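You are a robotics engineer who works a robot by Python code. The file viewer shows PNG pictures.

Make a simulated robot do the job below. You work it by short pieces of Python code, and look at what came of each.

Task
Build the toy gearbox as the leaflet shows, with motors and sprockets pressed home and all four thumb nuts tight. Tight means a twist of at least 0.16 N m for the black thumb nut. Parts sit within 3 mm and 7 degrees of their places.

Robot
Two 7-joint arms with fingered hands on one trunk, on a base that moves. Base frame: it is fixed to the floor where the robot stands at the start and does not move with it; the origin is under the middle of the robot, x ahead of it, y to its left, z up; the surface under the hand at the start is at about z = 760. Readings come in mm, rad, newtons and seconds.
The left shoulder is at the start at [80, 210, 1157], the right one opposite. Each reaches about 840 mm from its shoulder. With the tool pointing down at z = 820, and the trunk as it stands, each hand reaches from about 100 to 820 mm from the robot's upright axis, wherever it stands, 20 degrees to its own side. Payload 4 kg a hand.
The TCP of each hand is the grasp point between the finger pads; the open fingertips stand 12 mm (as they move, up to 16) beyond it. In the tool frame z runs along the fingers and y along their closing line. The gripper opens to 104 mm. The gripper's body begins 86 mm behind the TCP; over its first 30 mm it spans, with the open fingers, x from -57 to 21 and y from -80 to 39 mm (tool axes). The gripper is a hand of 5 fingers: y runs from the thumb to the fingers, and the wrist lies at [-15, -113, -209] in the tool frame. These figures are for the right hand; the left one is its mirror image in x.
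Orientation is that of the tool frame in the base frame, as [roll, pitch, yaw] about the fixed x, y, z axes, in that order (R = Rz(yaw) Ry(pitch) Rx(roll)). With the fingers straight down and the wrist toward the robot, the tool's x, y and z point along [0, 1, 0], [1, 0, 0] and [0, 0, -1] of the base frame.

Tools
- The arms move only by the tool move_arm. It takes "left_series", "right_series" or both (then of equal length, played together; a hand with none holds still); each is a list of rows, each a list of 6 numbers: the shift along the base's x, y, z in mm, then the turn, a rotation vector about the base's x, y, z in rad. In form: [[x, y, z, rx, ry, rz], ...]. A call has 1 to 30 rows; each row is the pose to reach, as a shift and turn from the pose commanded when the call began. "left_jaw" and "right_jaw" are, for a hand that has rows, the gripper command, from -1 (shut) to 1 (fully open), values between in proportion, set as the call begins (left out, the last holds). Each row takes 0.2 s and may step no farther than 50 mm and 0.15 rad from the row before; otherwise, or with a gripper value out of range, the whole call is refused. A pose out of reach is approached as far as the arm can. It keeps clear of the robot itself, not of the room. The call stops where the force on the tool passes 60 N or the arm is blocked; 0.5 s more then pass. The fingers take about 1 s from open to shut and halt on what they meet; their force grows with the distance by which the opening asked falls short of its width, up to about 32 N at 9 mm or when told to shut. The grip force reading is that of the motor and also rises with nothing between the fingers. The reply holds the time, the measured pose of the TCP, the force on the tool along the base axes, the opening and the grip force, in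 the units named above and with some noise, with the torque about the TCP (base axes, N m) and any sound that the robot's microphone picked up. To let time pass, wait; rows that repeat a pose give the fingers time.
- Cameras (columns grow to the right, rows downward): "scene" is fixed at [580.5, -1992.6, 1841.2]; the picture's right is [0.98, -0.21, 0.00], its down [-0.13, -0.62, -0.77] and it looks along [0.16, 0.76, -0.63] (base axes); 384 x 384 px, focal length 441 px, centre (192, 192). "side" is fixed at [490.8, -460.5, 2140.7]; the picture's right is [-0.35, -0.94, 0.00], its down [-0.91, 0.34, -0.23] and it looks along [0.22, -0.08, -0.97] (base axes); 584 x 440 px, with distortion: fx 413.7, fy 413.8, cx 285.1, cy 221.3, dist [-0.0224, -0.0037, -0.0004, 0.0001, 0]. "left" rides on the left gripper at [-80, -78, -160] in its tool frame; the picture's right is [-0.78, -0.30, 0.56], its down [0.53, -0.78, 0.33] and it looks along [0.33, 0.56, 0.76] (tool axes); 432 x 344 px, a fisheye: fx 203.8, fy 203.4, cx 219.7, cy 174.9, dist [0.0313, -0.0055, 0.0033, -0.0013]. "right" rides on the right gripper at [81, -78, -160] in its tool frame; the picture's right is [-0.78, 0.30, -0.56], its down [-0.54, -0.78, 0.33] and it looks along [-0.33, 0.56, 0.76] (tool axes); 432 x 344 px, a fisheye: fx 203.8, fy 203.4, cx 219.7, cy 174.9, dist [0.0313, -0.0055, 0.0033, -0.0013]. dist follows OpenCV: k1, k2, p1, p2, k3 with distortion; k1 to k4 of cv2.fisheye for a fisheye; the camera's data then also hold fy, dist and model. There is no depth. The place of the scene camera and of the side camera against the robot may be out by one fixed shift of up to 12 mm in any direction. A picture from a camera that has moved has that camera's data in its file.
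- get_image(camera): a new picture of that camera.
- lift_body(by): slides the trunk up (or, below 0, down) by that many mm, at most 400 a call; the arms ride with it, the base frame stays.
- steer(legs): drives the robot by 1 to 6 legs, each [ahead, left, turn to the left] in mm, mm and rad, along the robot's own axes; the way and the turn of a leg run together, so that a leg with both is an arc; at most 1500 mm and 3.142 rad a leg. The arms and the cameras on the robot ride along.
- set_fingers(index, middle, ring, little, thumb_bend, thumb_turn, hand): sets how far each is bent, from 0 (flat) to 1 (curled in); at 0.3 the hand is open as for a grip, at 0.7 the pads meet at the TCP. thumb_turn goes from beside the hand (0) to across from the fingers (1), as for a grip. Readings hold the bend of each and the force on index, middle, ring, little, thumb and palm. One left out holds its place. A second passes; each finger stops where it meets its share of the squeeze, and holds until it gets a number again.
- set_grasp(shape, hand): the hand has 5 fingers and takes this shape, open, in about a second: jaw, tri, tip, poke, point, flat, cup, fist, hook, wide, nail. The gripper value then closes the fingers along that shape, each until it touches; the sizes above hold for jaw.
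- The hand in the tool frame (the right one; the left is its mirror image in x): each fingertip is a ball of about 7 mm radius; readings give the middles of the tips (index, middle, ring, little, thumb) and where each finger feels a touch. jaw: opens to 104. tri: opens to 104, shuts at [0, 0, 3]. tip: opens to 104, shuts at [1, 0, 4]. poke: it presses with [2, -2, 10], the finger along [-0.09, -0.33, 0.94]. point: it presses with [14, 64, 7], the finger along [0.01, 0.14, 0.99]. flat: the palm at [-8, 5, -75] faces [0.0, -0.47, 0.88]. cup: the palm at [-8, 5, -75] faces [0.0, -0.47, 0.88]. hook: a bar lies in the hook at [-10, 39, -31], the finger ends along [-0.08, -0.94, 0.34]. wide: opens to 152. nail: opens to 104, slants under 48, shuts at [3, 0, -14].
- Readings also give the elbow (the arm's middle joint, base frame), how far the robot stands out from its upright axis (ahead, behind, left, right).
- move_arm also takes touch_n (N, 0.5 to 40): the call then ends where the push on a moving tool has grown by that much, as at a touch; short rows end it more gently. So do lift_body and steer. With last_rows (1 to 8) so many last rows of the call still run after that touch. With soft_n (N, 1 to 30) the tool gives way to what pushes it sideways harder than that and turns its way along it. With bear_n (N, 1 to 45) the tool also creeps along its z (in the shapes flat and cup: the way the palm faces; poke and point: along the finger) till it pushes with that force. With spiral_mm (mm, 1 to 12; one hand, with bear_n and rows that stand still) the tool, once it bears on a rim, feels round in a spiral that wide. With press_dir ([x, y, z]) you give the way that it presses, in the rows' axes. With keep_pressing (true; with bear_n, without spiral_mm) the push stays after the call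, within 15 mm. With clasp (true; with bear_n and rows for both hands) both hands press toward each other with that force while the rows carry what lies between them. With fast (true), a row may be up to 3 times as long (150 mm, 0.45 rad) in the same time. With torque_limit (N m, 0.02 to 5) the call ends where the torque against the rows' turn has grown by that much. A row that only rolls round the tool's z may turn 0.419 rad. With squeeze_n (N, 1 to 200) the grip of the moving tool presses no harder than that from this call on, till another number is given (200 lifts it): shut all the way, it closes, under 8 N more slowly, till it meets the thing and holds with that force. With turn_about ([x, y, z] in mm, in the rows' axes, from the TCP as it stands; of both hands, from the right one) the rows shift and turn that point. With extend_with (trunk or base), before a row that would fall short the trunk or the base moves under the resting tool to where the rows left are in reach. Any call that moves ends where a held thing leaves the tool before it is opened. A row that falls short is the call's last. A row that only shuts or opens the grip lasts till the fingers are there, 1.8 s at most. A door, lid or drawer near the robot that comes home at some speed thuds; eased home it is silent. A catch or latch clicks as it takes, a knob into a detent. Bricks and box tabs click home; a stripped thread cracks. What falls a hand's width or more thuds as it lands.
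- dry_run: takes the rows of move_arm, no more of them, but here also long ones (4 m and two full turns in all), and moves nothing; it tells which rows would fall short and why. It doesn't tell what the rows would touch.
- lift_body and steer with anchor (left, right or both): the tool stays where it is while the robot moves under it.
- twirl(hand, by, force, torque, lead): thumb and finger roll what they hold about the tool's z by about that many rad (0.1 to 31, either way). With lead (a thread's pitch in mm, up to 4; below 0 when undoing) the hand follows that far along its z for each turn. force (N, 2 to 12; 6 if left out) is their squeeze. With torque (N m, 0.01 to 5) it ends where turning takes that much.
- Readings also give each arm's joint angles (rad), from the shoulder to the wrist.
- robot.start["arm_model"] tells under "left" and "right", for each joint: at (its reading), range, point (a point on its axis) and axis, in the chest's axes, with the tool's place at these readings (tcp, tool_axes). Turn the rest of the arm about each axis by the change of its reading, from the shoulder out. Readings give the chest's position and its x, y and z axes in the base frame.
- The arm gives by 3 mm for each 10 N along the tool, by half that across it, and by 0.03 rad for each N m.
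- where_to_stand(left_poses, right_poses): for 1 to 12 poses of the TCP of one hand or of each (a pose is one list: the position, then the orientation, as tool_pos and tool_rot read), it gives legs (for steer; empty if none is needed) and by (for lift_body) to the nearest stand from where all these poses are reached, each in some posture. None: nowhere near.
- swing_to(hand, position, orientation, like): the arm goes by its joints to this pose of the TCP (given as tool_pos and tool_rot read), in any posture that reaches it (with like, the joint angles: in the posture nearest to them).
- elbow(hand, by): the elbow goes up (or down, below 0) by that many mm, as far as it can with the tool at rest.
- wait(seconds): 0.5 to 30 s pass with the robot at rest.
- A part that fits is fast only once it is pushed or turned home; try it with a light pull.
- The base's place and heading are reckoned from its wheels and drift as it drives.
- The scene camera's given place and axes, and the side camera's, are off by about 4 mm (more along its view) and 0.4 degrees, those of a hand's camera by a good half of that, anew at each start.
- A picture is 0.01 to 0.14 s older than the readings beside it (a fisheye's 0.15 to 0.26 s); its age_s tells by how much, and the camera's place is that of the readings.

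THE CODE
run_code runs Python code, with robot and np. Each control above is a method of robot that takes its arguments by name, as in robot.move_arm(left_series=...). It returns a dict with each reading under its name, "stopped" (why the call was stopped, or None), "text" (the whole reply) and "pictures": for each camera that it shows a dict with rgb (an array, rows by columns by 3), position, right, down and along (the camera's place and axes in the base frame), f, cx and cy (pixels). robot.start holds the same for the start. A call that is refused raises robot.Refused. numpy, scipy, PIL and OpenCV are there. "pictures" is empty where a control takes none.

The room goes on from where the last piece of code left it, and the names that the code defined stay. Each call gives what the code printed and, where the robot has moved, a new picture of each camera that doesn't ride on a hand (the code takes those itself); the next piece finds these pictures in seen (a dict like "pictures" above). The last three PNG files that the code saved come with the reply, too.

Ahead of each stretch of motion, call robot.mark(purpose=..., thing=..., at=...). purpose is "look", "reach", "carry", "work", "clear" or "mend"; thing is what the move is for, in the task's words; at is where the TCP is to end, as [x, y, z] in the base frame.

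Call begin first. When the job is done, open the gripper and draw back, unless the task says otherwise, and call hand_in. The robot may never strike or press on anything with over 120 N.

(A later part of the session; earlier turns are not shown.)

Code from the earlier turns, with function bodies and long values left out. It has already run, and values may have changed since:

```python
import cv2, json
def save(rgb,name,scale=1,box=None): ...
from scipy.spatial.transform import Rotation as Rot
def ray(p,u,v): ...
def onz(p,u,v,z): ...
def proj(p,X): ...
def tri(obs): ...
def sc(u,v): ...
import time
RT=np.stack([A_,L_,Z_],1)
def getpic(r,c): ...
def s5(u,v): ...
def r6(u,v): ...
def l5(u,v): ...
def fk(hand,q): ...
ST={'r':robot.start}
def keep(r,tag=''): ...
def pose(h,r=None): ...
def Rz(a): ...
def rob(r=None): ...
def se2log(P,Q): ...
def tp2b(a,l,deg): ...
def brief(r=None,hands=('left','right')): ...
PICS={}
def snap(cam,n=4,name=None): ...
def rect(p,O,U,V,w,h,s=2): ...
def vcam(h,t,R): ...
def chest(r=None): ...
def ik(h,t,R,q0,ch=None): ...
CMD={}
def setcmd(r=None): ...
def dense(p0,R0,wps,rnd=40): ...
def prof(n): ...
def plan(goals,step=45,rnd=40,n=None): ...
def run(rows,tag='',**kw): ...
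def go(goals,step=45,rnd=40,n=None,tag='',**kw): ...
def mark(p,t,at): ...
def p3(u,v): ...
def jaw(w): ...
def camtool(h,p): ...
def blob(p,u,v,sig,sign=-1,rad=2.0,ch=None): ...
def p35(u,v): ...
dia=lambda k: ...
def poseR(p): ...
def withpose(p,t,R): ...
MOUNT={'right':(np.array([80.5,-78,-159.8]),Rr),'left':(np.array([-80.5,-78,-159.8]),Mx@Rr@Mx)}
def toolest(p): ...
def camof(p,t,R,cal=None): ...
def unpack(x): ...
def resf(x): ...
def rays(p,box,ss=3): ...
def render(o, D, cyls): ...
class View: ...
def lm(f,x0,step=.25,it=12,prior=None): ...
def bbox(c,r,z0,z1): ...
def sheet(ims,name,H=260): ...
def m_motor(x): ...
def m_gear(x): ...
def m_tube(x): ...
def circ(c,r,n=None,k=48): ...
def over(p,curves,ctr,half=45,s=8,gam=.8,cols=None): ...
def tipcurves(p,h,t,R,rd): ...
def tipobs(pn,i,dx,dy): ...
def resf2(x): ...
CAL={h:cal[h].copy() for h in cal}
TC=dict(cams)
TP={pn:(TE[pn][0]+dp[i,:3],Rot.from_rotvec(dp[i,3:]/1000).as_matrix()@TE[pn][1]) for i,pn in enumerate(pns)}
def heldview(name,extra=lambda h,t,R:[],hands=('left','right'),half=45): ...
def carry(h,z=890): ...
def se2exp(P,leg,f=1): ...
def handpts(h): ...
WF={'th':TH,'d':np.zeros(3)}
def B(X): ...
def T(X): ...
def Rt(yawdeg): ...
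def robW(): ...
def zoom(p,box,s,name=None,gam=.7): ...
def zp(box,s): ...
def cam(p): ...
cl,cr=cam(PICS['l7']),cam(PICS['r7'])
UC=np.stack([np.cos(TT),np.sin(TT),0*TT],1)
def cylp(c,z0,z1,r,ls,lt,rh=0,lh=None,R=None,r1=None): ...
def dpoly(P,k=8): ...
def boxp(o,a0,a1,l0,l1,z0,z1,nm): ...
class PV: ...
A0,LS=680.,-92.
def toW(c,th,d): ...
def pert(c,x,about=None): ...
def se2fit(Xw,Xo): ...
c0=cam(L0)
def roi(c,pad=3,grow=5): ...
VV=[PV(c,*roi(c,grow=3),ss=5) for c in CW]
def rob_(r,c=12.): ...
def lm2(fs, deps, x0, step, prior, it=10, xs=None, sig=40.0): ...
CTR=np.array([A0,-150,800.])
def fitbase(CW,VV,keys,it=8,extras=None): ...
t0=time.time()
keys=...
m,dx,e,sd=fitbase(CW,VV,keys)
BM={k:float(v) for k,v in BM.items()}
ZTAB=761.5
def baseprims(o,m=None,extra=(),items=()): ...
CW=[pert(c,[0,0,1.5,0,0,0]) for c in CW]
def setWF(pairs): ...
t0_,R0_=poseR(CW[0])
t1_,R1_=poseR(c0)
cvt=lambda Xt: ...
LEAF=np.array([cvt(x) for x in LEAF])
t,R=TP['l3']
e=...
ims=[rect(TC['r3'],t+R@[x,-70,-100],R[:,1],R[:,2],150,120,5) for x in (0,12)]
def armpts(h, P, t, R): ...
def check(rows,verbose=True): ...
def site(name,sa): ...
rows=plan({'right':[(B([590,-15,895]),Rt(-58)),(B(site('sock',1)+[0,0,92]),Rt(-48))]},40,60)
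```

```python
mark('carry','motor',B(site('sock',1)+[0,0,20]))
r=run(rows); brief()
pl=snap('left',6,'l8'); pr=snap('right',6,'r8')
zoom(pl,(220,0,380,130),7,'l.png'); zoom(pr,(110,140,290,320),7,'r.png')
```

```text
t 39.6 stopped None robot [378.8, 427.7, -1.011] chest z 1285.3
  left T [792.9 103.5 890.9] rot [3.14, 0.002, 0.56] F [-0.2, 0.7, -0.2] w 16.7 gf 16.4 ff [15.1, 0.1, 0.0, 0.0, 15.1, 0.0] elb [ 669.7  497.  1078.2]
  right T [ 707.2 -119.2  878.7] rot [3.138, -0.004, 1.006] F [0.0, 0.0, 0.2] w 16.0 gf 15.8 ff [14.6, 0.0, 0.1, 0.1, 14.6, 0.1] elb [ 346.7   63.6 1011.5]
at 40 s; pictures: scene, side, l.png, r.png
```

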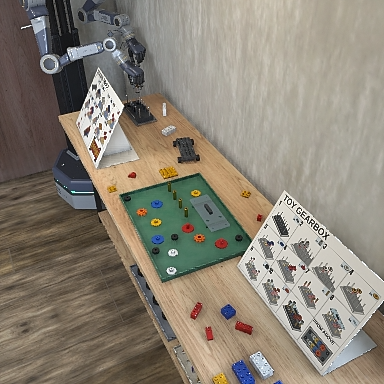

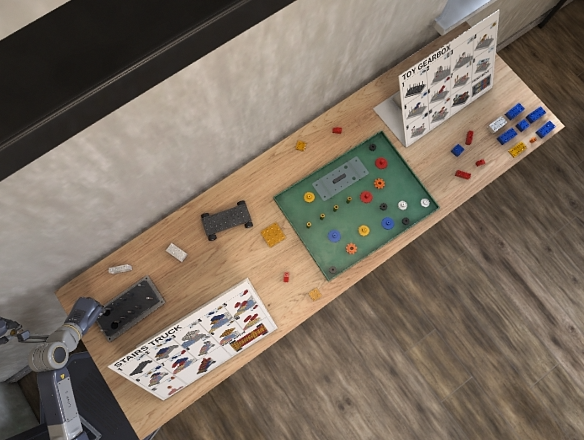

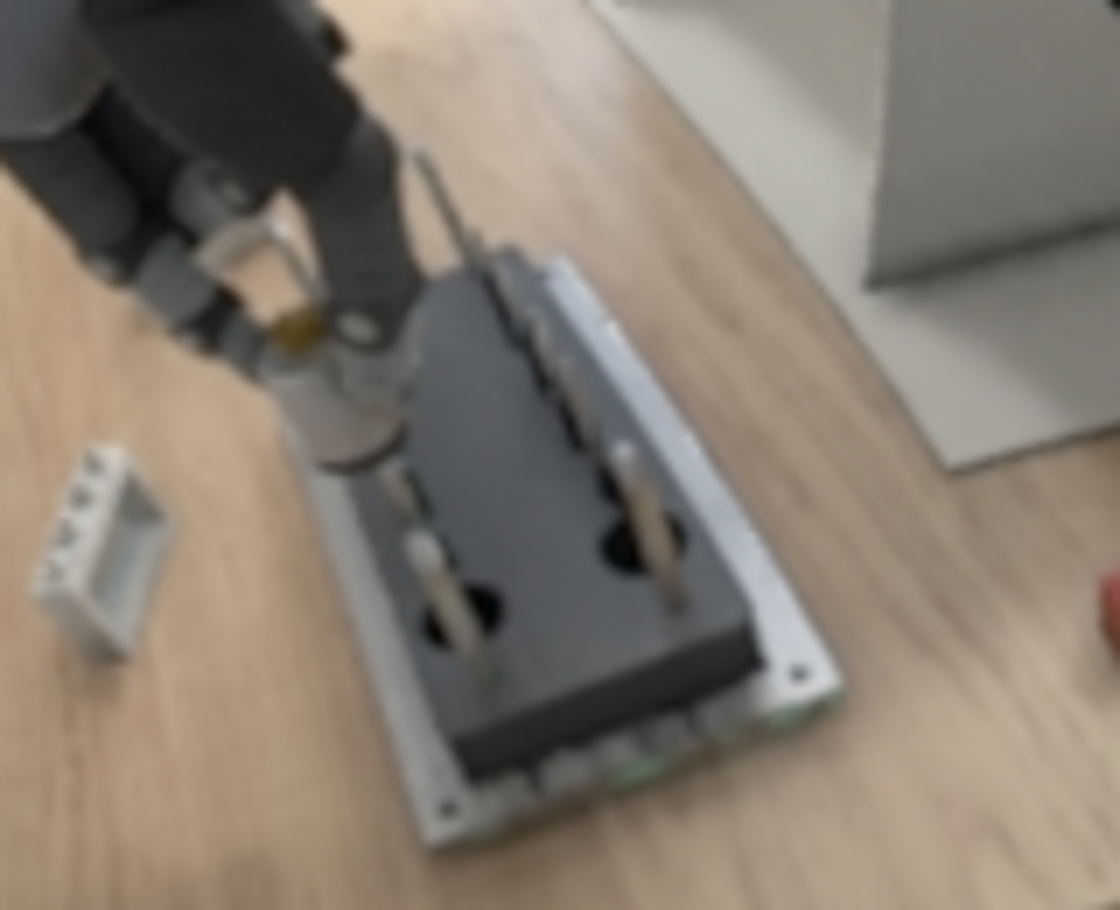

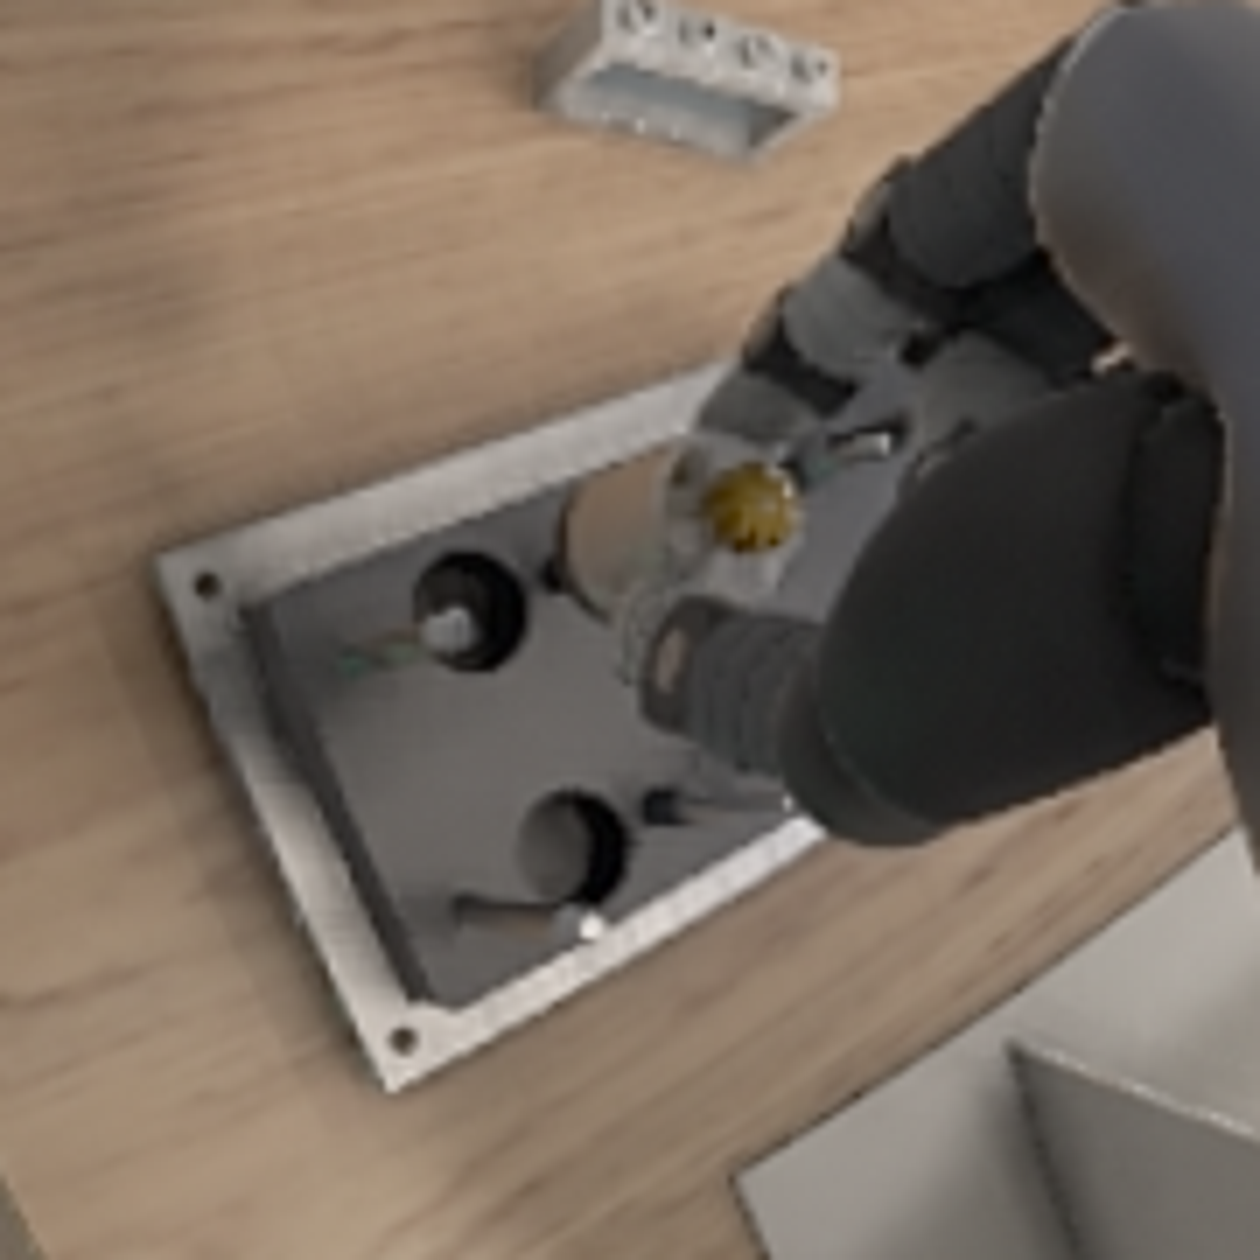

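```python
def capsules(h,rd):
    s_=np.array([1 if h=='right' else -1,1,1.]); f=np.array(rd[h+'_fingertips']); i,t=f[0],f[4]
    ch=[[np.r_[i,8.5],np.r_[i+[3,4,-15]*s_,9],np.r_[np.array([7,max(33,i[1]+8),-38])*s_,11],np.r_[[10,36,-80]*s_,15],np.r_[[-10,10,-100]*s_,36],np.r_[[-15,-40,-130]*s_,42],np.r_[[-15,-113,-209]*s_,50]],
        [np.r_[t,10],np.r_[t+[1,-11,-21]*s_,12],np.r_[np.array([2,min(-36,t[1]-14),-55])*s_,16],np.r_[[0,-25,-90]*s_,26]],
        [np.r_[f[1],9],np.r_[[-9,0,-34]*s_,9],np.r_[[-9,28,-42]*s_,11],np.r_[[-12,36,-80]*s_,14]],
        [np.r_[f[2],9],np.r_[[-25,0,-42]*s_,9],np.r_[[-27,28,-48]*s_,11],np.r_[[-30,36,-85]*s_,14]],
        [np.r_[f[3],9],np.r_[[-38,0,-50]*s_,9],np.r_[[-42,22,-58]*s_,11],np.r_[[-45,25,-90]*s_,14]]]
    return np.concatenate([a+(b-a)*np.linspace(0,1,6)[:,None] for c in ch for a,b in zip(c[:-1],c[1:])])
OWN=np.zeros((344,432),np.uint8)
cv2.fillPoly(OWN,[(np.array([(905,560),(915,510),(960,480),(1010,485),(1130,580),(1300,740),(1370,725),(1512,770),(1512,1204),(1150,1204),(1095,1060),(990,880),(870,925),(810,935),(770,890),(790,790),(850,720),(930,670)])/3.5).astype(np.int32)],1)
OWN={'right':cv2.dilate(OWN,np.ones((5,5),np.uint8))}; OWN['left']=np.roll(OWN['right'][:,::-1],8,1)
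FOV=np.zeros((344,432),np.uint8); cv2.circle(FOV,(220,175),226,1,-1)
def toolW(h,c):
    t,Rc=poseR(c); R=Rc@(Rot.from_rotvec(CAL[h][3:]/1000).as_matrix()@MOUNT[h][1]).T; return t-R@(MOUNT[h][0]+CAL[h][:3]),R
def handmask(c,tools,rd,margin=2.):
    m=(FOV*(1-OWN[c['cam']])).astype(np.uint8)
    for h,(t,R) in tools.items():
        C=capsules(h,rd); X=t+C[:,:3]@R.T
        for x,r_,zt_ in zip(X,C[:,3],C[:,2]):
            if h==c['cam'] and zt_<-56: continue
            d=x-c['position']; n=np.linalg.norm(d)
            if n<r_+10 or d@c['along']<.1*n: continue
            cv2.fillPoly(m,[proj(c,circ(x,r_+margin,d,16)).round().astype(np.int32)],0)
    return m.astype(float)
def blank(m,c,pts,grow=2):
    k=np.zeros((344,432),np.uint8); cv2.fillPoly(k,[cv2.convexHull(proj(c,pts).round().astype(np.int32))],1)
    return m*(1-cv2.dilate(k,np.ones((2*grow+1,)*2,np.uint8)))
ITEMS=[]
def locbase(name,heldpts={},it=8,hands=('left','right'),prior=(3,3,1,2,2,6),take=True):
    O={h:cam(snap(h,4,h[0]+name) if take else PICS[h[0]+name]) for h in('left','right')}
    C={h:toW(O[h],WF['th'],WF['d']) for h in O}; rd=PICS['l'+name]['read']; tools={h:toolW(h,C[h]) for h in C}; V={}; info={}
    for h in hands:
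        box,m=roi(C[h],grow=3); m=m*handmask(C[h],tools,rd)
        for g,pts in heldpts.items(): m=blank(m,C[h],tools[g][0]+pts@tools[g][1].T)
        V[h]=PV(C[h],box,m,ss=4); c=C[h]
        f=lambda x:(lambda q:V[h].fit(q,baseprims(q['position'],items=ITEMS)))(pert(c,x,CTR))
        x,e,sd=lm2([f],[range(6)],np.zeros(6),[.35,.35,.35,2,2,2],prior,it=it); C[h]=pert(c,x,CTR); info[h]=(x,e)
        print(' loc',h,x,'rms',round(e[0],1),'sd',np.round(sd[:3],2).tolist())
    return C,O,V
def cylpts(r,z0,z1): return np.r_[UC*r+[0,0,z0],UC*r+[0,0,z1]]
C,O,V=locbase('8',{'right':cylpts(15,-12,31),'left':cylpts(15,-12,31)},take=False)
sheet([x for h in C for x in (V[h].I*(.4+.6*V[h].W[...,None]),V[h].fit(C[h],baseprims(C[h]['position']),True))],'fit.png',420)
z7l=zp((220,0),7); z7r=zp((110,140),7)
bl=blob(PICS['l8'],*z7l(297,333),2.5,sign=1,ch=(.5,.5,-1)); br=blob(PICS['r8'],*z7r(752,507),3.5,sign=1,ch=(.5,.5,-1))
X,e=tri([(C['left'],*bl[:2]),(C['right'],*br[:2])]); t,R=toolW('right',C['right']); print('pinion',X,e,'tool',t,R.T@(X-t),'site',site('sock',1))
```

```text
loc left [-1.5 -0.5 -0.7  0.1 -0.6  1.8] rms 5.5 sd [0.1, 0.3, 0.32]
 loc right [-1.7  0.3 -2.4 -0.  -3.5 -5. ] rms 5.9 sd [0.08, 0.07, 0.18]
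pinion [ 706.1 -114.8  887.9] [0.7638639299034962, 0.7638639299036372] tool [ 705.1 -118.9  876.8] [  3.6  -2.4 -11.1] site [ 704.8 -117.1  787.6]
at 40 s; pictures: fit.png
```

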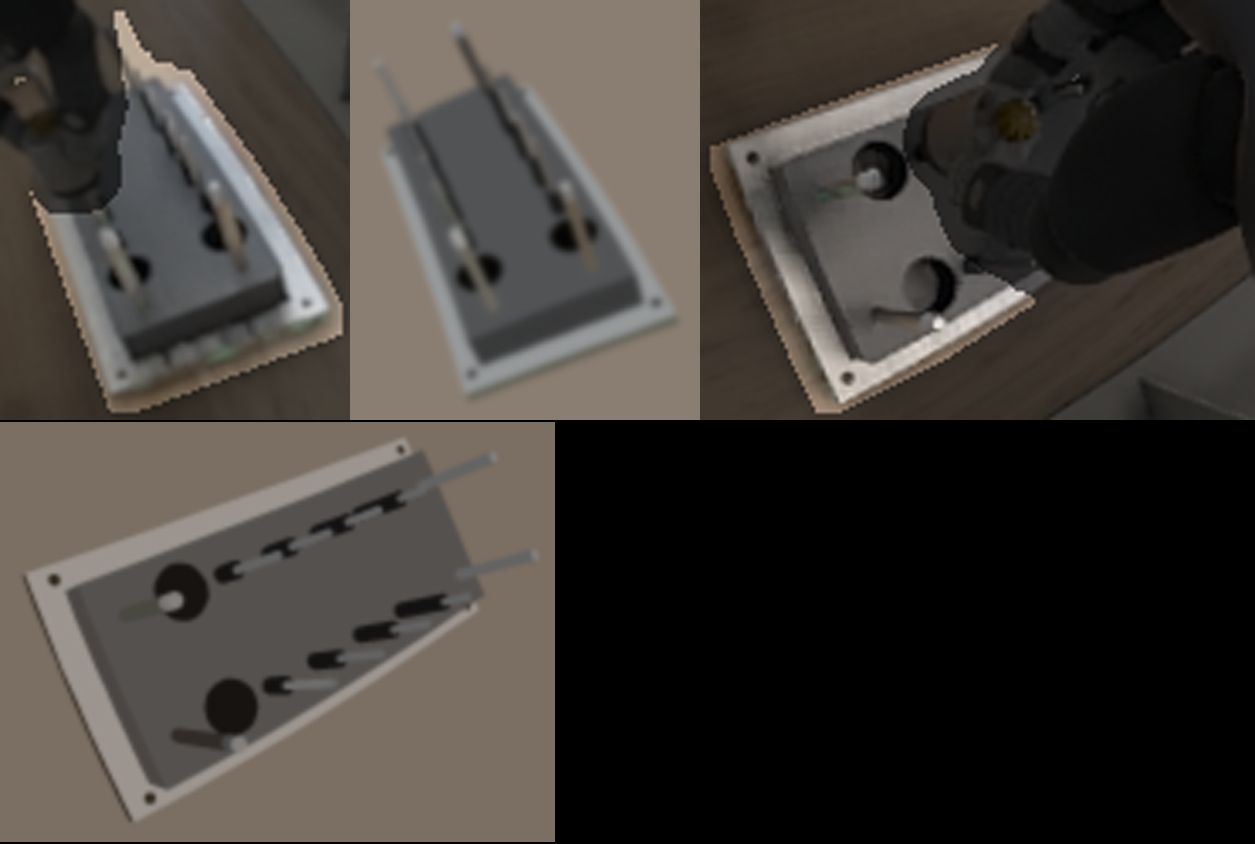

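```python
_bp=baseprims
BM['sd']=16.
def clipconv(P,Q):
    a,I=cv2.intersectConvexConvex(P[:,:2].astype(np.float32),Q[:,:2].astype(np.float32))
    return None if I is None or len(I)<3 else np.c_[I.reshape(-1,2),np.full(len(I),P[0,2])]
def baseprims(o,m=None,extra=(),items=()):
    m=m or BM; out=[]
    for q in _bp(o,m,extra,items):
        out.append(q)
        if q[2]=='sock':
            P=q[1]; F=P-[0,0,m['sd']]; F=o+(F-o)*((P[0,2]-o[2])/(F[0,2]-o[2])); I=clipconv(P,F)
            if I is not None: out.append(('p',I,'floor%d'%(P[:,0].mean()>A0)))
    return out
def mkview(pn,c,held={},ss=4,grow=3):
    rd=PICS[pn]['read']; tools={h:toolW(h,toW(cam(PICS[h[0]+pn[1:]]),WF['th'],WF['d'])) for h in('left','right')}
    box,m=roi(c,grow=grow); m=m*handmask(c,tools,rd)
    for g,pts in held.items(): m=blank(m,c,tools[g][0]+pts@tools[g][1].T)
    return PV(c,box,m,ss=ss)
CAL0={h:CAL[h].copy() for h in CAL}
def jointbase(pnl,keys,held,it=8):
    n=len(keys); TEs=[toolest(PICS[p]) for p in pnl]
    def camx(i,x):
        p=PICS[pnl[i]]; h=p['cam']; cal=CAL[h]+x[n+3+(0 if h=='left' else 6):][:6]; d=x[n+15+6*i:][:6]
        c=toW(camof(p,TEs[i][0]+d[:3],Rot.from_rotvec(d[3:]/1000).as_matrix()@TEs[i][1],cal),WF['th'],WF['d'])
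        return pert(c,[x[n],x[n+1],0,0,0,x[n+2]],CTR)
    x0=np.r_[[BM[k] for k in keys],np.zeros(15+6*len(pnl))]; Vs=[mkview(p,camx(i,x0),held) for i,p in enumerate(pnl)]
    def mk(i):
        def f(x):
            c=camx(i,x); return Vs[i].fit(c,baseprims(c['position'],dict(BM,**dict(zip(keys,x[:n]))),items=ITEMS))
        return f
    deps=[list(range(n+3))+list(range(n+3+(0 if PICS[p]['cam']=='left' else 6),n+9+(0 if PICS[p]['cam']=='left' else 6)))+list(range(n+15+6*i,n+21+6*i)) for i,p in enumerate(pnl)]
    x,e,sd=lm2([mk(i) for i in range(len(pnl))],deps,x0,np.r_[[.35]*n,.35,.35,2,[.35,.35,.35,1.5,1.5,1.5]*(2+len(pnl))],np.r_[[3.]*n,4,4,15,[.7,.7,.7,2,2,2]*2,[.6,.6,.6,1.2,1.2,1.2]*len(pnl)],it=it,sig=60)
    return x,e,sd,[camx(i,x) for i in range(len(pnl))],Vs
keys=['zt','zf','hw','l1','l0','fw','f1','f0','sw','s1','s0','sock','rs','x0','x1','x2','x3','p0','p1','p2','p3','za','zs','rp','row','st','sd']
t0=time.time(); HM={'right':cylpts(15,-12,31),'left':cylpts(15,-12,31)}
x,e,sd,Cs,Vs=jointbase(['l7','r7','l8','r8'],keys,HM,it=10); n=len(keys)
print({k:round(float(v),1) for k,v in zip(keys,x)}); print(x[n:n+3],x[n+3:].reshape(-1,6),e,time.time()-t0)
mm=dict(BM,**dict(zip(keys,map(float,x[:n]))))
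def wire(m=None):
    m=m or BM; zt=m['zt']; cv=[]
    def rc(w,l0,l1,z): P=dpoly([[A0-w,LS+l0,z],[A0+w,LS+l0,z],[A0+w,LS+l1,z],[A0-w,LS+l1,z]]); return np.r_[P,P[:1]]
    cv+=[rc(m['hw'],m['l0'],m['l1'],zt),rc(m['fw'],m['f0'],m['f1'],m['zf'])]
    for sa in(-1,1):
        a=A0+sa*m['row']; cv.append(circ([a,LS+m['sock'],zt],m['rs']))
        for l in(m['s0'],m['s1']): cv.append(circ([A0+sa*m['sw'],LS+l,m['zf']+.5],2.2))
        for i in range(4): cv+=[circ([a,LS+m['x%d'%i],zt],m['rp']),circ([a,LS+m['x%d'%i],zt+m['za']],m['ra'])]
        for l in(0,m['st']): cv+=[circ([a,LS+l,zt],m['rst']),circ([a,LS+l,zt+m['zs']],m['rst'])]
    return cv
sheet([over(Cs[3],wire(mm),[680,-115,788],half=50,s=8,gam=.6),over(Cs[1],wire(mm),[680,-160,798],half=60,s=7,gam=.6),over(Cs[2],wire(mm),[680,-130,798],half=50,s=8,gam=.6)],'fit.png',780)
X,e=tri([(Cs[2],*bl[:2]),(Cs[3],*br[:2])]); t,R=toolW('right',Cs[3]); print('pinion',X,e,'tool',t,R.T@(X-t))
```

```text
{'zt': 788.7, 'zf': 768.5, 'hw': 41.6, 'l1': 12.6, 'l0': -178.6, 'fw': 55.2, 'f1': 24.3, 'f0': -193.9, 'sw': 47.4, 's1': 16.1, 's0': -183.8, 'sock': -25.0, 'rs': 11.5, 'x0': -44.6, 'x1': -68.7, 'x2': -95.6, 'x3': -122.2, 'p0': 12.3, 'p1': 18.1, 'p2': 23.7, 'p3': 30.2, 'za': 45.1, 'zs': 50.9, 'rp': 3.5, 'row': 24.9, 'st': -167.1, 'sd': 17.1}
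[-0.4 -0.3  0.3] [[ 0.  -0.3 -0.8  0.1 -0.3 -0.4]
 [-0.5 -0.5 -0.2 -0.7  2.5  1.3]
 [ 0.2  0.5  0.4 -0.2 -0.6  0.9]
 [ 0.   0.4  0.2 -0.8 -0.3  0.3]
 [-0.7 -0.4  0.2 -0.4  0.3 -0.6]
 [-0.7  0.2 -0.   0.  -1.  -0.9]] [5.97829532623291, 6.537714958190918, 5.220836639404297, 4.63484001159668] 31.54277229309082
pinion [ 706.3 -115.5  889. ] [0.7959980772991712, 0.7959980772992067] tool [ 705.3 -118.8  879.2] [ 2.9 -1.7 -9.8]
at 40 s; pictures: fit.png
```

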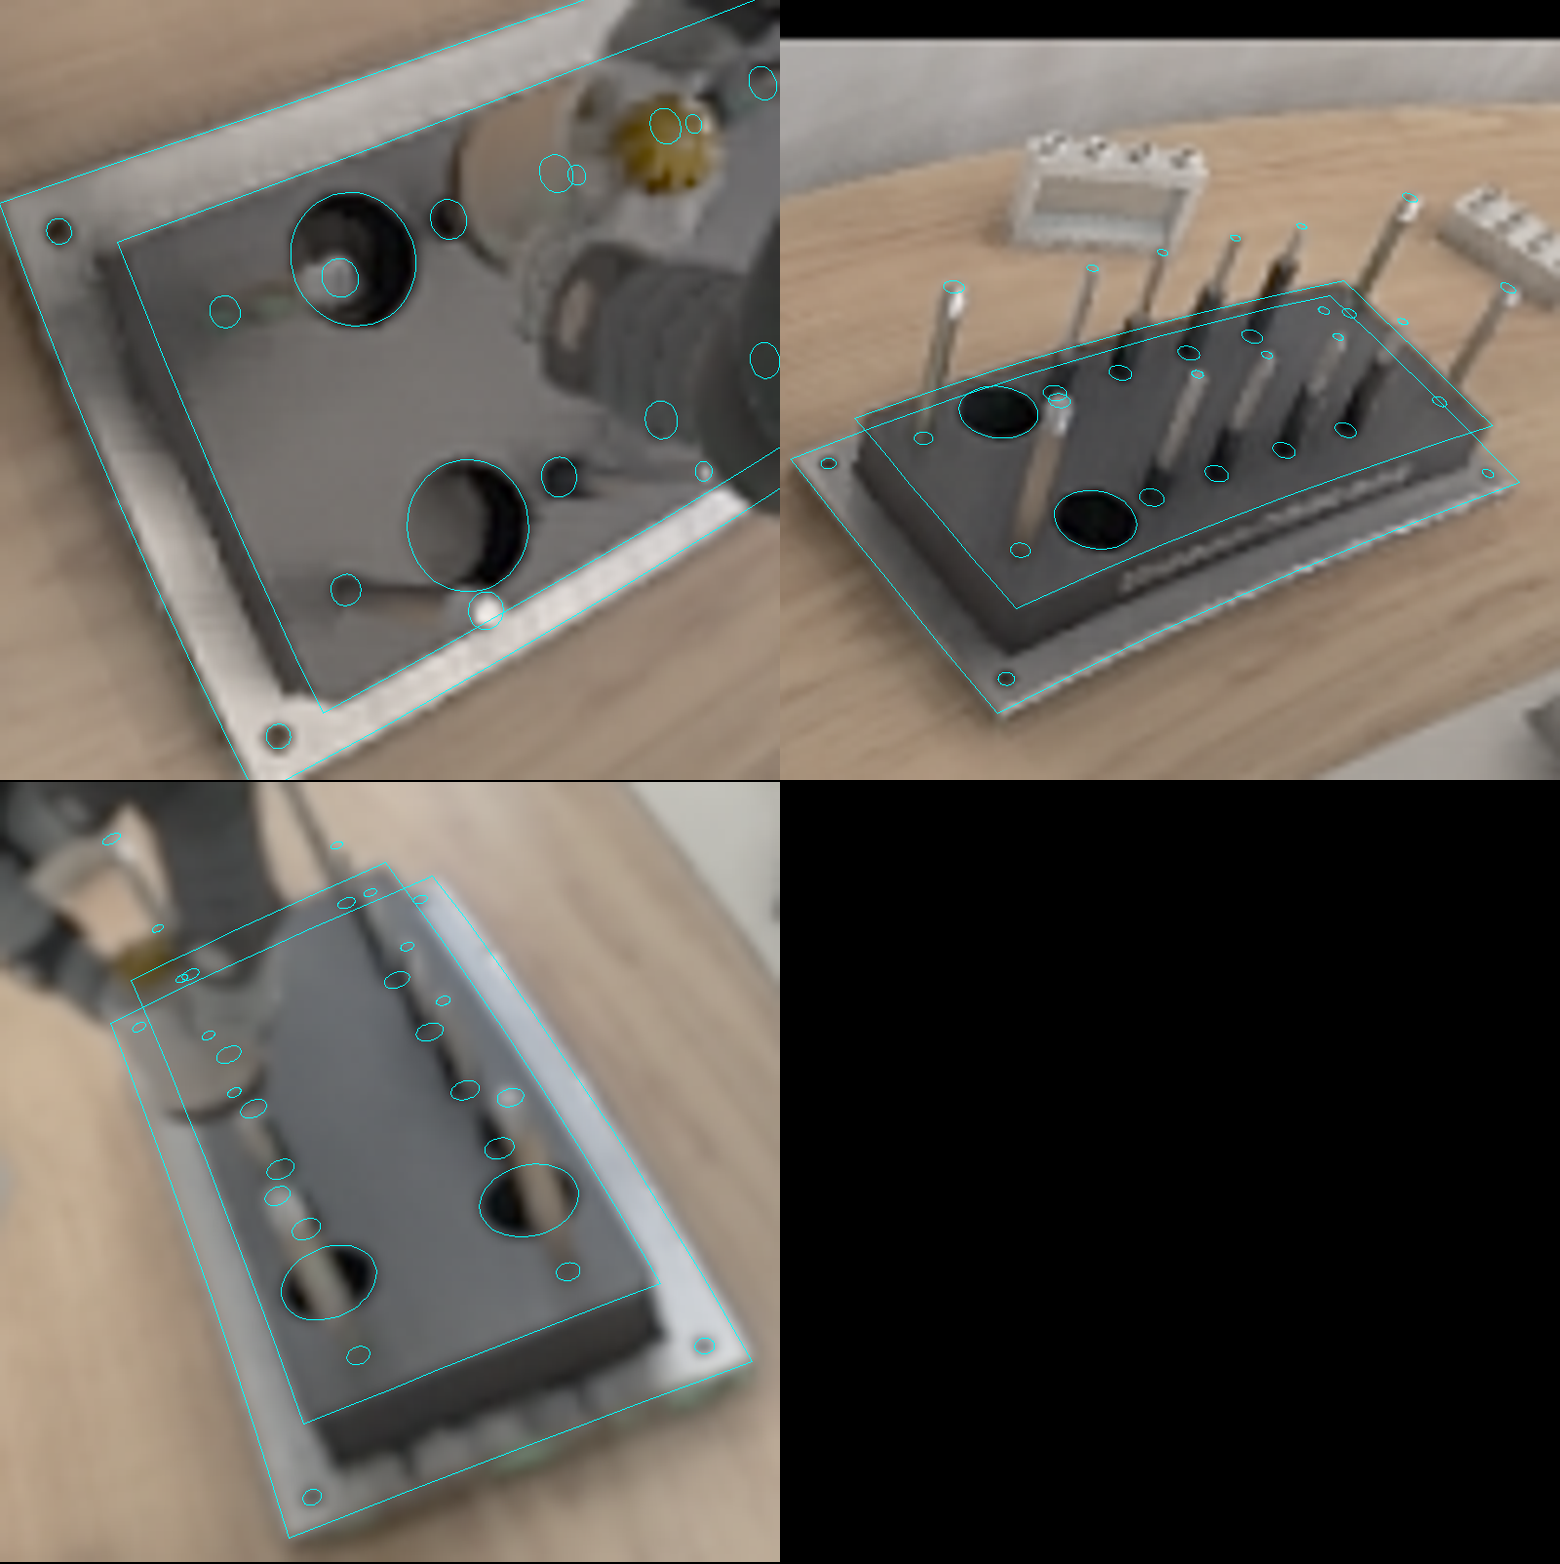

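```python
BM.update(mm); n=len(keys); CAL['left']=CAL['left']+x[n+3:n+9]; CAL['right']=CAL['right']+x[n+9:n+15]; print(CAL)
C={'left':Cs[2],'right':Cs[3]}; O={h:cam(PICS[h[0]+'8']) for h in C}; print(setWF([(C[h],O[h]) for h in C]))
def p_motor(c,R): return cylp(c,0,3,11.5,'band','band',R=R)+cylp(c,3,27,11.5,'mside','mtop',R=R)+cylp(c,28,36.5,5.5,'pside','ptop',R=R)
def tilt(x): return Rot.from_rotvec([x[0]/100,x[1]/100,0]).as_matrix()
def fitheld(h,C,name,model,c0,views,prior=(1.5,1.5,1.5,8,8),pad=(15,-3,40),items=True,margin=.5,R0=np.eye(3),it=10,showfing=False):
    rd=PICS[h[0]+name]['read']; tools={g:toolW(g,C[g]) for g in C}; Vs={}
    for g in views:
        c=C[g]; uv=proj(c,c0+cylpts(*pad)); m=handmask(c,tools,rd,margin)
        Vs[g]=PV(c,(*(uv.min(0)-3),*(uv.max(0)+4)),m,ss=8,hp=.7)
    def pr(g,x): return (baseprims(C[g]['position'],items=ITEMS) if items else [])+model(c0+x[:3],tilt(x[3:5])@R0)
    x,e,sd=lm2([(lambda x,g=g:Vs[g].fit(C[g],pr(g,x))) for g in views],[range(5)]*len(views),np.zeros(5),[.3,.3,.3,1.5,1.5],prior,it=it)
    return c0+x[:3],tilt(x[3:5])@R0,x,e,sd,[im for g in views for im in(Vs[g].I*(.5+.5*Vs[g].W[...,None]),Vs[g].fit(C[g],pr(g,x),True))]
t,R=toolW('right',C['right']); c0_=t+R@[1.5,-.5,27]
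cm,Rm,x,e,sd,ims=fitheld('right',C,'8',p_motor,c0_,('left','right')); print(cm,x,e,sd,'in tool',R.T@(cm-t))
def wcyl(c,R,lst): return [circ(c+R@[0,0,z],r,R[:,2]) for r,z in lst]
cv=wcyl(cm,Rm,[(11.5,0),(11.5,27),(5.5,36.5)])
sheet(ims+[over(C[g],cv,cm+[0,0,18],half=28,s=14,gam=.6) for g in C],'fit.png',520)
```

```text
{'left': array([-0.5, -1.9, -1. ,  2.3, -1.6, -2.1]), 'right': array([-0.4,  0.8, -1.2, -2.2,  0.3,  1.9])}
[[-37.  -14.1  -0.3]
 [-37.2 -14.8   0. ]]
[ 706.8 -116.   852.6] [ 0.   1.7  0.4  5.8 -2.1] [4.645107746124268, 5.426029682159424] [0.3 0.4 0.5 1.4 1.5] in tool [ 2.6 -1.7 26.6]
at 40 s; pictures: fit.png
```

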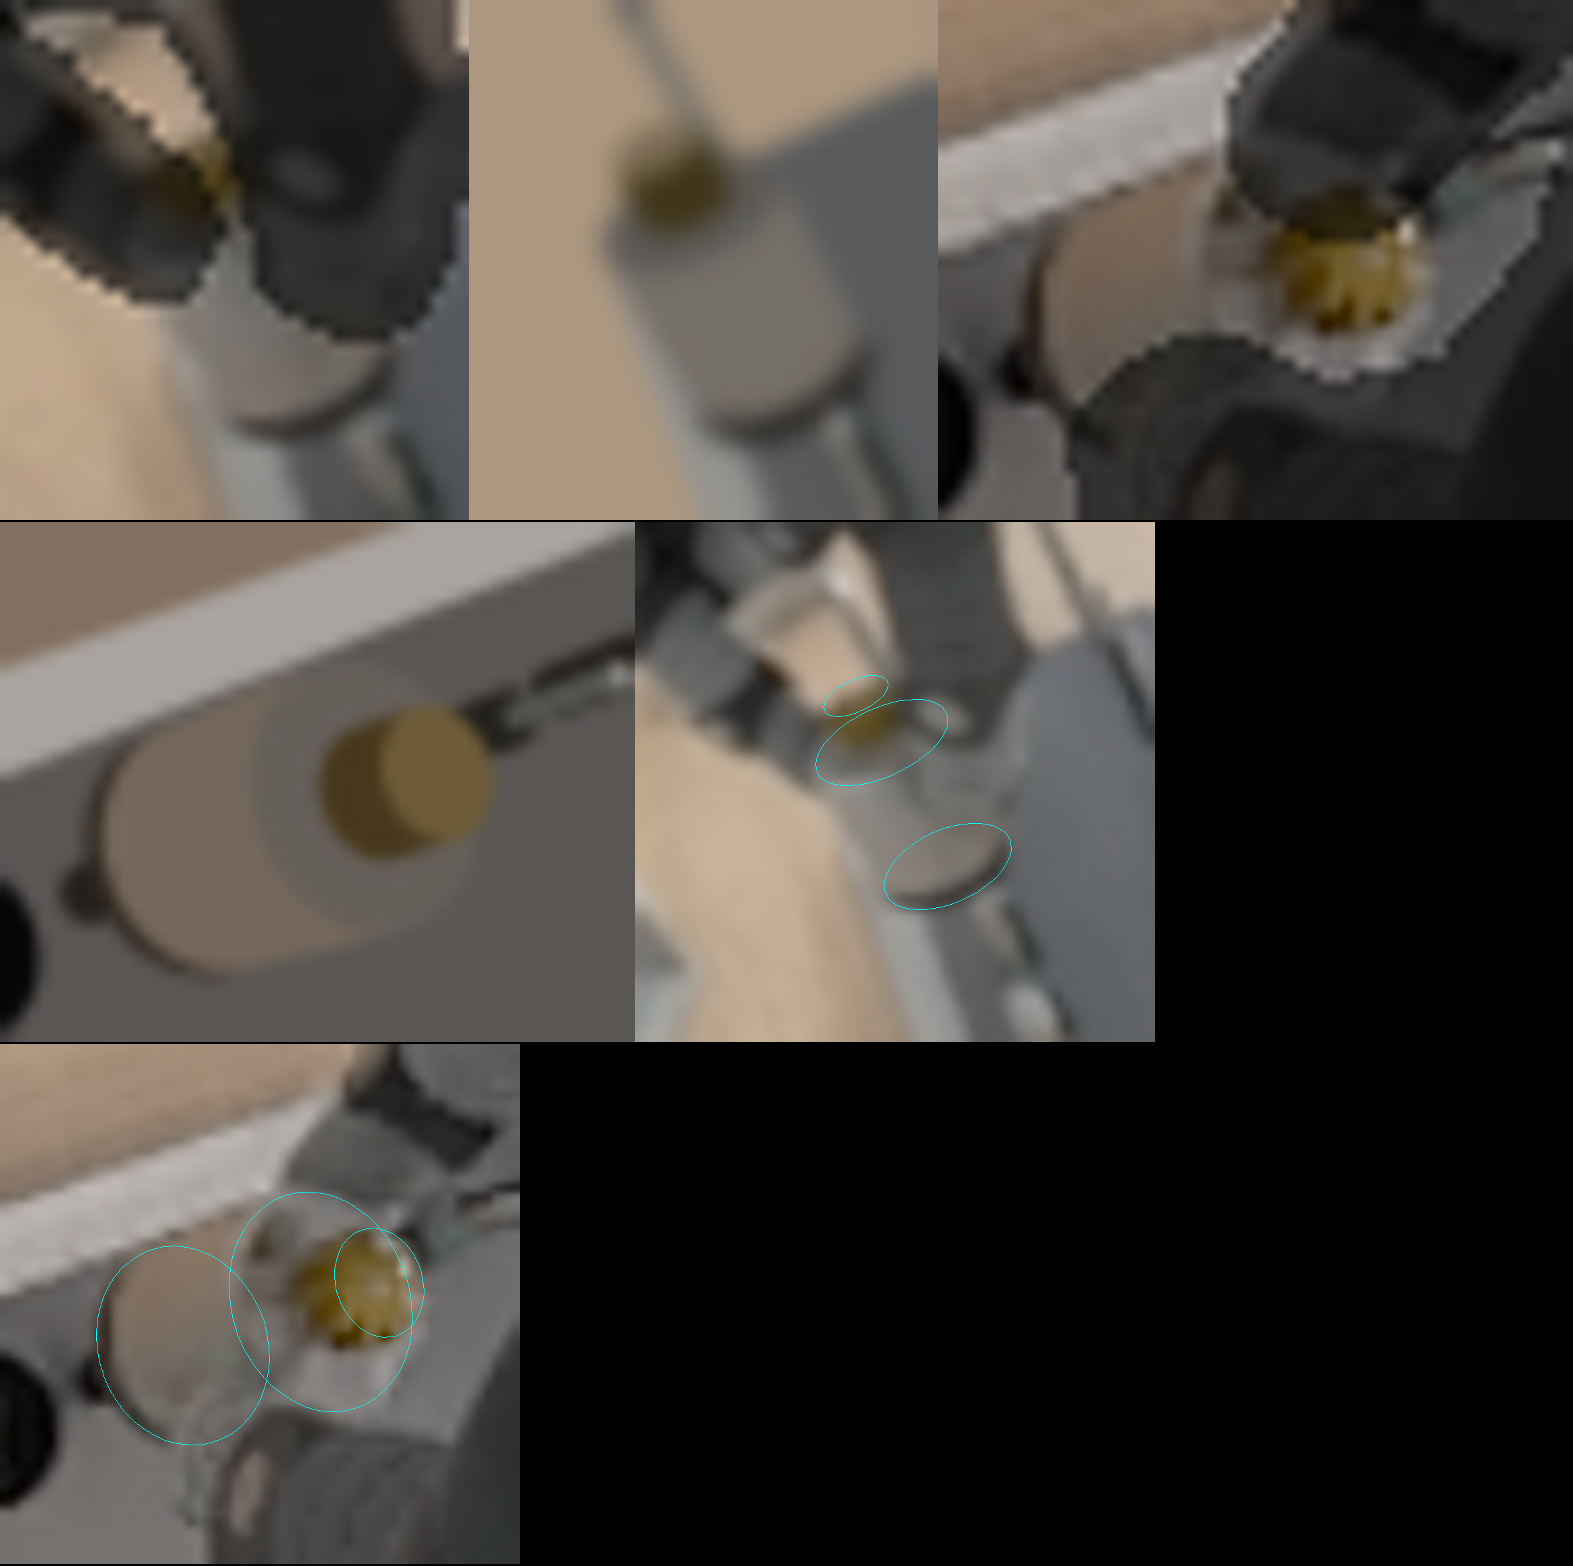

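```python
def dgoal(h,dW,dR=None,about=None):
    d=Rz(WF['th'])@np.array(dW,float); t,R=CMD[h]
    if dR is None: return (t+d,R)
    Q=Rz(WF['th'])@dR@Rz(WF['th']).T; a=t if about is None else t+R@np.array(about,float)
    return (a+Q@(t-a)+d,Q@R)
def p_motor(c,R): return cylp(c,0,3,11.4,'band','band',R=R)+cylp(c,3,27,11.4,'mside','mtop',R=R)+cylp(c,27.5,33,5.7,'pside','pside',R=R)+cylp(c,33,35.5,5.7,'ptop','ptop',R=R,r1=3.5)
cm,Rm,x,e,sd,ims=fitheld('right',C,'8',p_motor,c0_,('left','right')); print(cm,x,e,sd,'in tool',R.T@(cm-t)); HELD={'right':R.T@(cm-t)}
d=site('sock',1)+[0,0,3]-cm; print(d)
r=go({'right':[dgoal('right',d*[1,1,.2]),dgoal('right',d)]},step=16,rnd=10); brief(hands=('right',))
C,O,V=locbase('9',HM); t,R=toolW('right',C['right'])
cm,Rm,x,e,sd,ims=fitheld('right',C,'9',p_motor,t+R@HELD['right'],('left','right')); print(cm-site('sock',1),x,e,sd,'in tool',R.T@(cm-t))
cv=wcyl(cm,Rm,[(11.4,0),(11.4,27)])+[circ(site('sock',1),11.5)]
sheet([over(C[g],cv,cm+[0,0,12],half=28,s=14,gam=.6,cols=[(0,255,255)]*2+[(255,0,0)]) for g in C],'fit.png',780)
```

```text
[ 706.8 -115.9  851.8] [ 0.1  1.8 -0.3 11.5 -2.5] [4.542038440704346, 5.486868381500244] [0.4 0.5 0.6 1.7 1.7] in tool [ 2.7 -1.8 27.3]
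[ -1.9  -1.1 -60.2]
t 41.3 stopped None robot [378.7, 427.7, -1.011] chest z 1284.7
  right T [ 702.1 -119.7  818.2] rot [3.138, 0.003, 1.007] F [-0.6, 0.2, -0.2] w 16.0 gf 16.3 ff [14.6, 0.0, 0.0, 0.0, 14.6, 0.0] elb [ 341.4   79.4 1004.2]
 loc left [-0.3 -0.7  0.1 -0.9 -2.9  2.8] rms 5.0 sd [0.13, 0.35, 0.37]
 loc right [-0.3 -0.5  1.  -0.8 -0.1 -2.1] rms 4.4 sd [0.09, 0.1, 0.21]
[-1.3 -1.6  5.5] [ 0.9 -2.1  2.1  0.3 -4.1] [5.626667022705078, 6.872450828552246] [0.4 0.7 0.9 1.8 1.7] in tool [ 2.   0.4 25.2]
at 41 s; pictures: scene, side, fit.png
```

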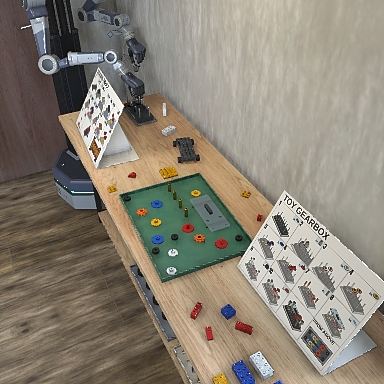

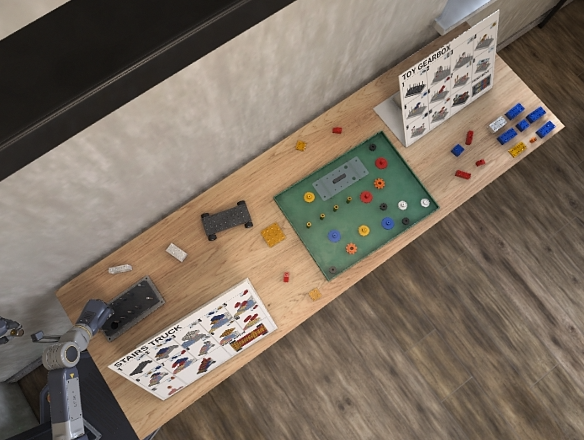

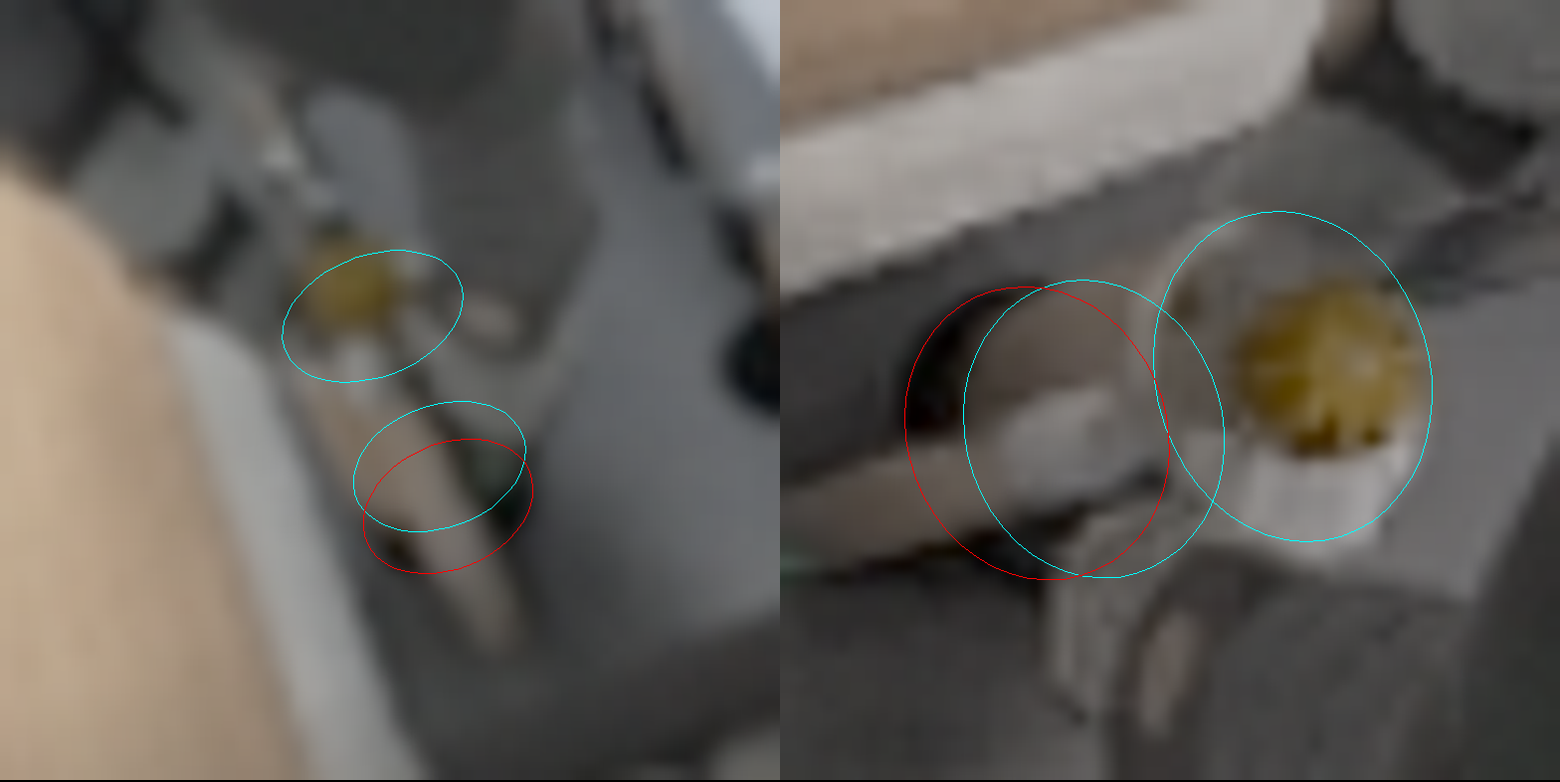

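```python
def rowsW(ds): return np.array([np.r_[Rz(WF['th'])@np.array(d,float),0,0,0] for d in ds])
ds=[[1.8,.1,-.5],[1.8,.1,-1.5]]+[[1.8,.1,-z] for z in (3,4.5,6,8,10,12.4)]
r=run({'right':rowsW(ds)},touch_n=4); brief(hands=('right',)); print(r['right_fingertips'])
C,O,V=locbase('10',HM); t,R=toolW('right',C['right']); cm=t+R@HELD['right']; print(cm-site('sock',1))
cv=wcyl(cm,np.eye(3),[(11.4,0),(11.4,27)])+[circ(site('sock',1),11.5)]
sheet([over(C[g],cv,cm+[0,0,12],half=28,s=14,gam=.6,cols=[(0,255,255)]*2+[(255,0,0)]) for g in C],'fit.png',780)
```

```text
t 43.2 stopped None robot [378.8, 427.7, -1.011] chest z 1284.8
  right T [ 704.4 -119.   808.2] rot [3.136, 0.003, 1.007] F [-0.1, -1.2, 1.6] w 16.0 gf 16.1 ff [15.0, 2.0, 0.0, 0.0, 14.6, 0.1] elb [344.4  83.2 999.6]
[[1.0, 13.9, 4.0], [-8.1, -3.5, -59.1], [-24.9, -4.2, -65.2], [-36.7, -6.0, -70.5], [1.3, -17.4, 3.0]]
 loc left [-0.1 -0.4  0.  -0.  -1.9  1. ] rms 5.0 sd [0.15, 0.43, 0.47]
 loc right [-0.4 -0.7  0.1  1.6  0.9 -0.6] rms 4.3 sd [0.09, 0.1, 0.22]
[ 0.1  0.4 -7.6]
at 43 s; pictures: scene, side, fit.png
```

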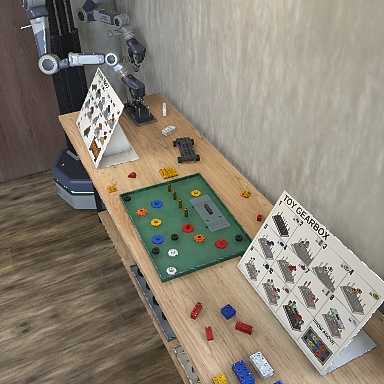

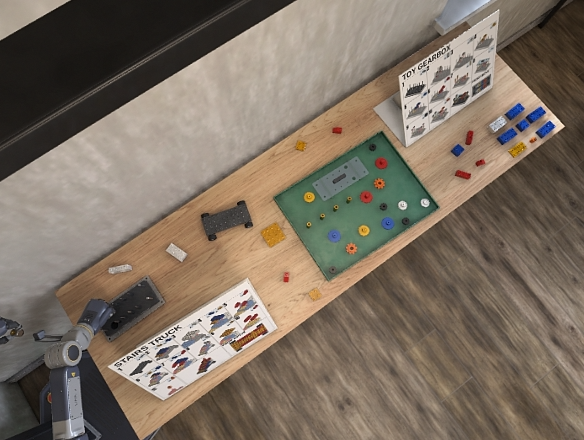

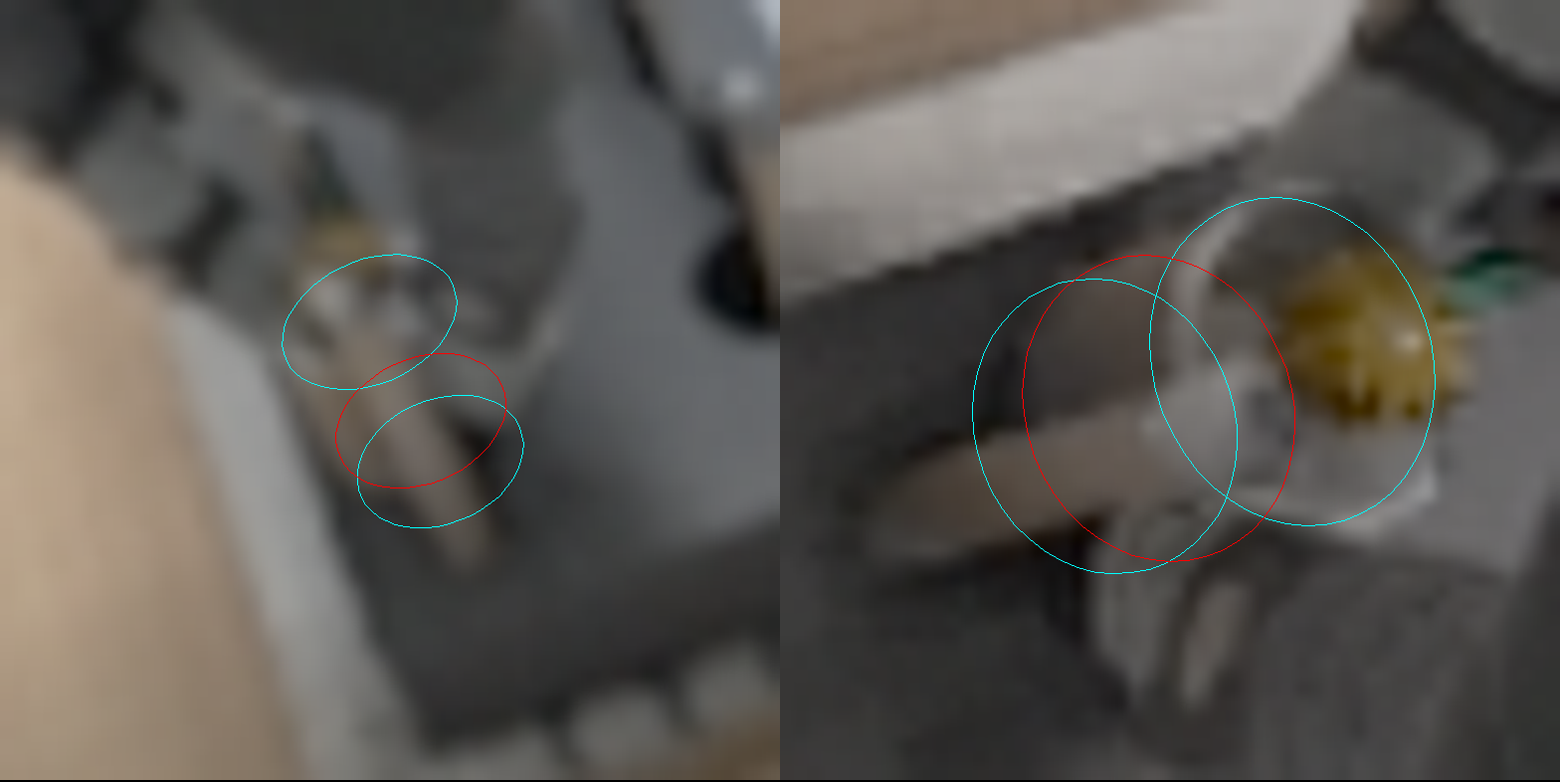

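```python
mark('work','motor',B(site('sock',1)+[0,0,30]))
r=run({'right':rowsW([[0,0,0],[0,0,1],[0,0,3],[0,0,10],[0,0,20],[0,0,27]])},right_jaw=jaw(31)); brief(hands=('right',))
C,O,V=locbase('11',{'left':HM['left']}); s0=site('sock',1)
cv=[circ(s0,11.5),circ(s0+[0,0,10],11.4),circ(s0+[0,0,18.5],3.5)]
sheet([over(C[g],cv,s0+[0,0,12],half=28,s=14,gam=.6) for g in C],'fit.png',780)
```

```text
t 45.7 stopped None robot [378.8, 427.7, -1.011] chest z 1284.7
  right T [ 704.9 -119.2  834.3] rot [-3.139, 0.001, 1.01] F [0.4, -0.3, -0.3] w 31.4 gf 0.0 ff [0.0, 0.1, 0.0, 0.1, 0.1, 0.0] elb [ 344.5   74.9 1003.7]
 loc left [-0.3 -0.   0.9 -0.1 -1.5  0.9] rms 5.7 sd [0.12, 0.32, 0.39]
 loc right [-0.2  0.  -1.1 -1.8  1.2 -3.6] rms 5.3 sd [0.08, 0.1, 0.23]
at 46 s; pictures: scene, side, fit.png
```

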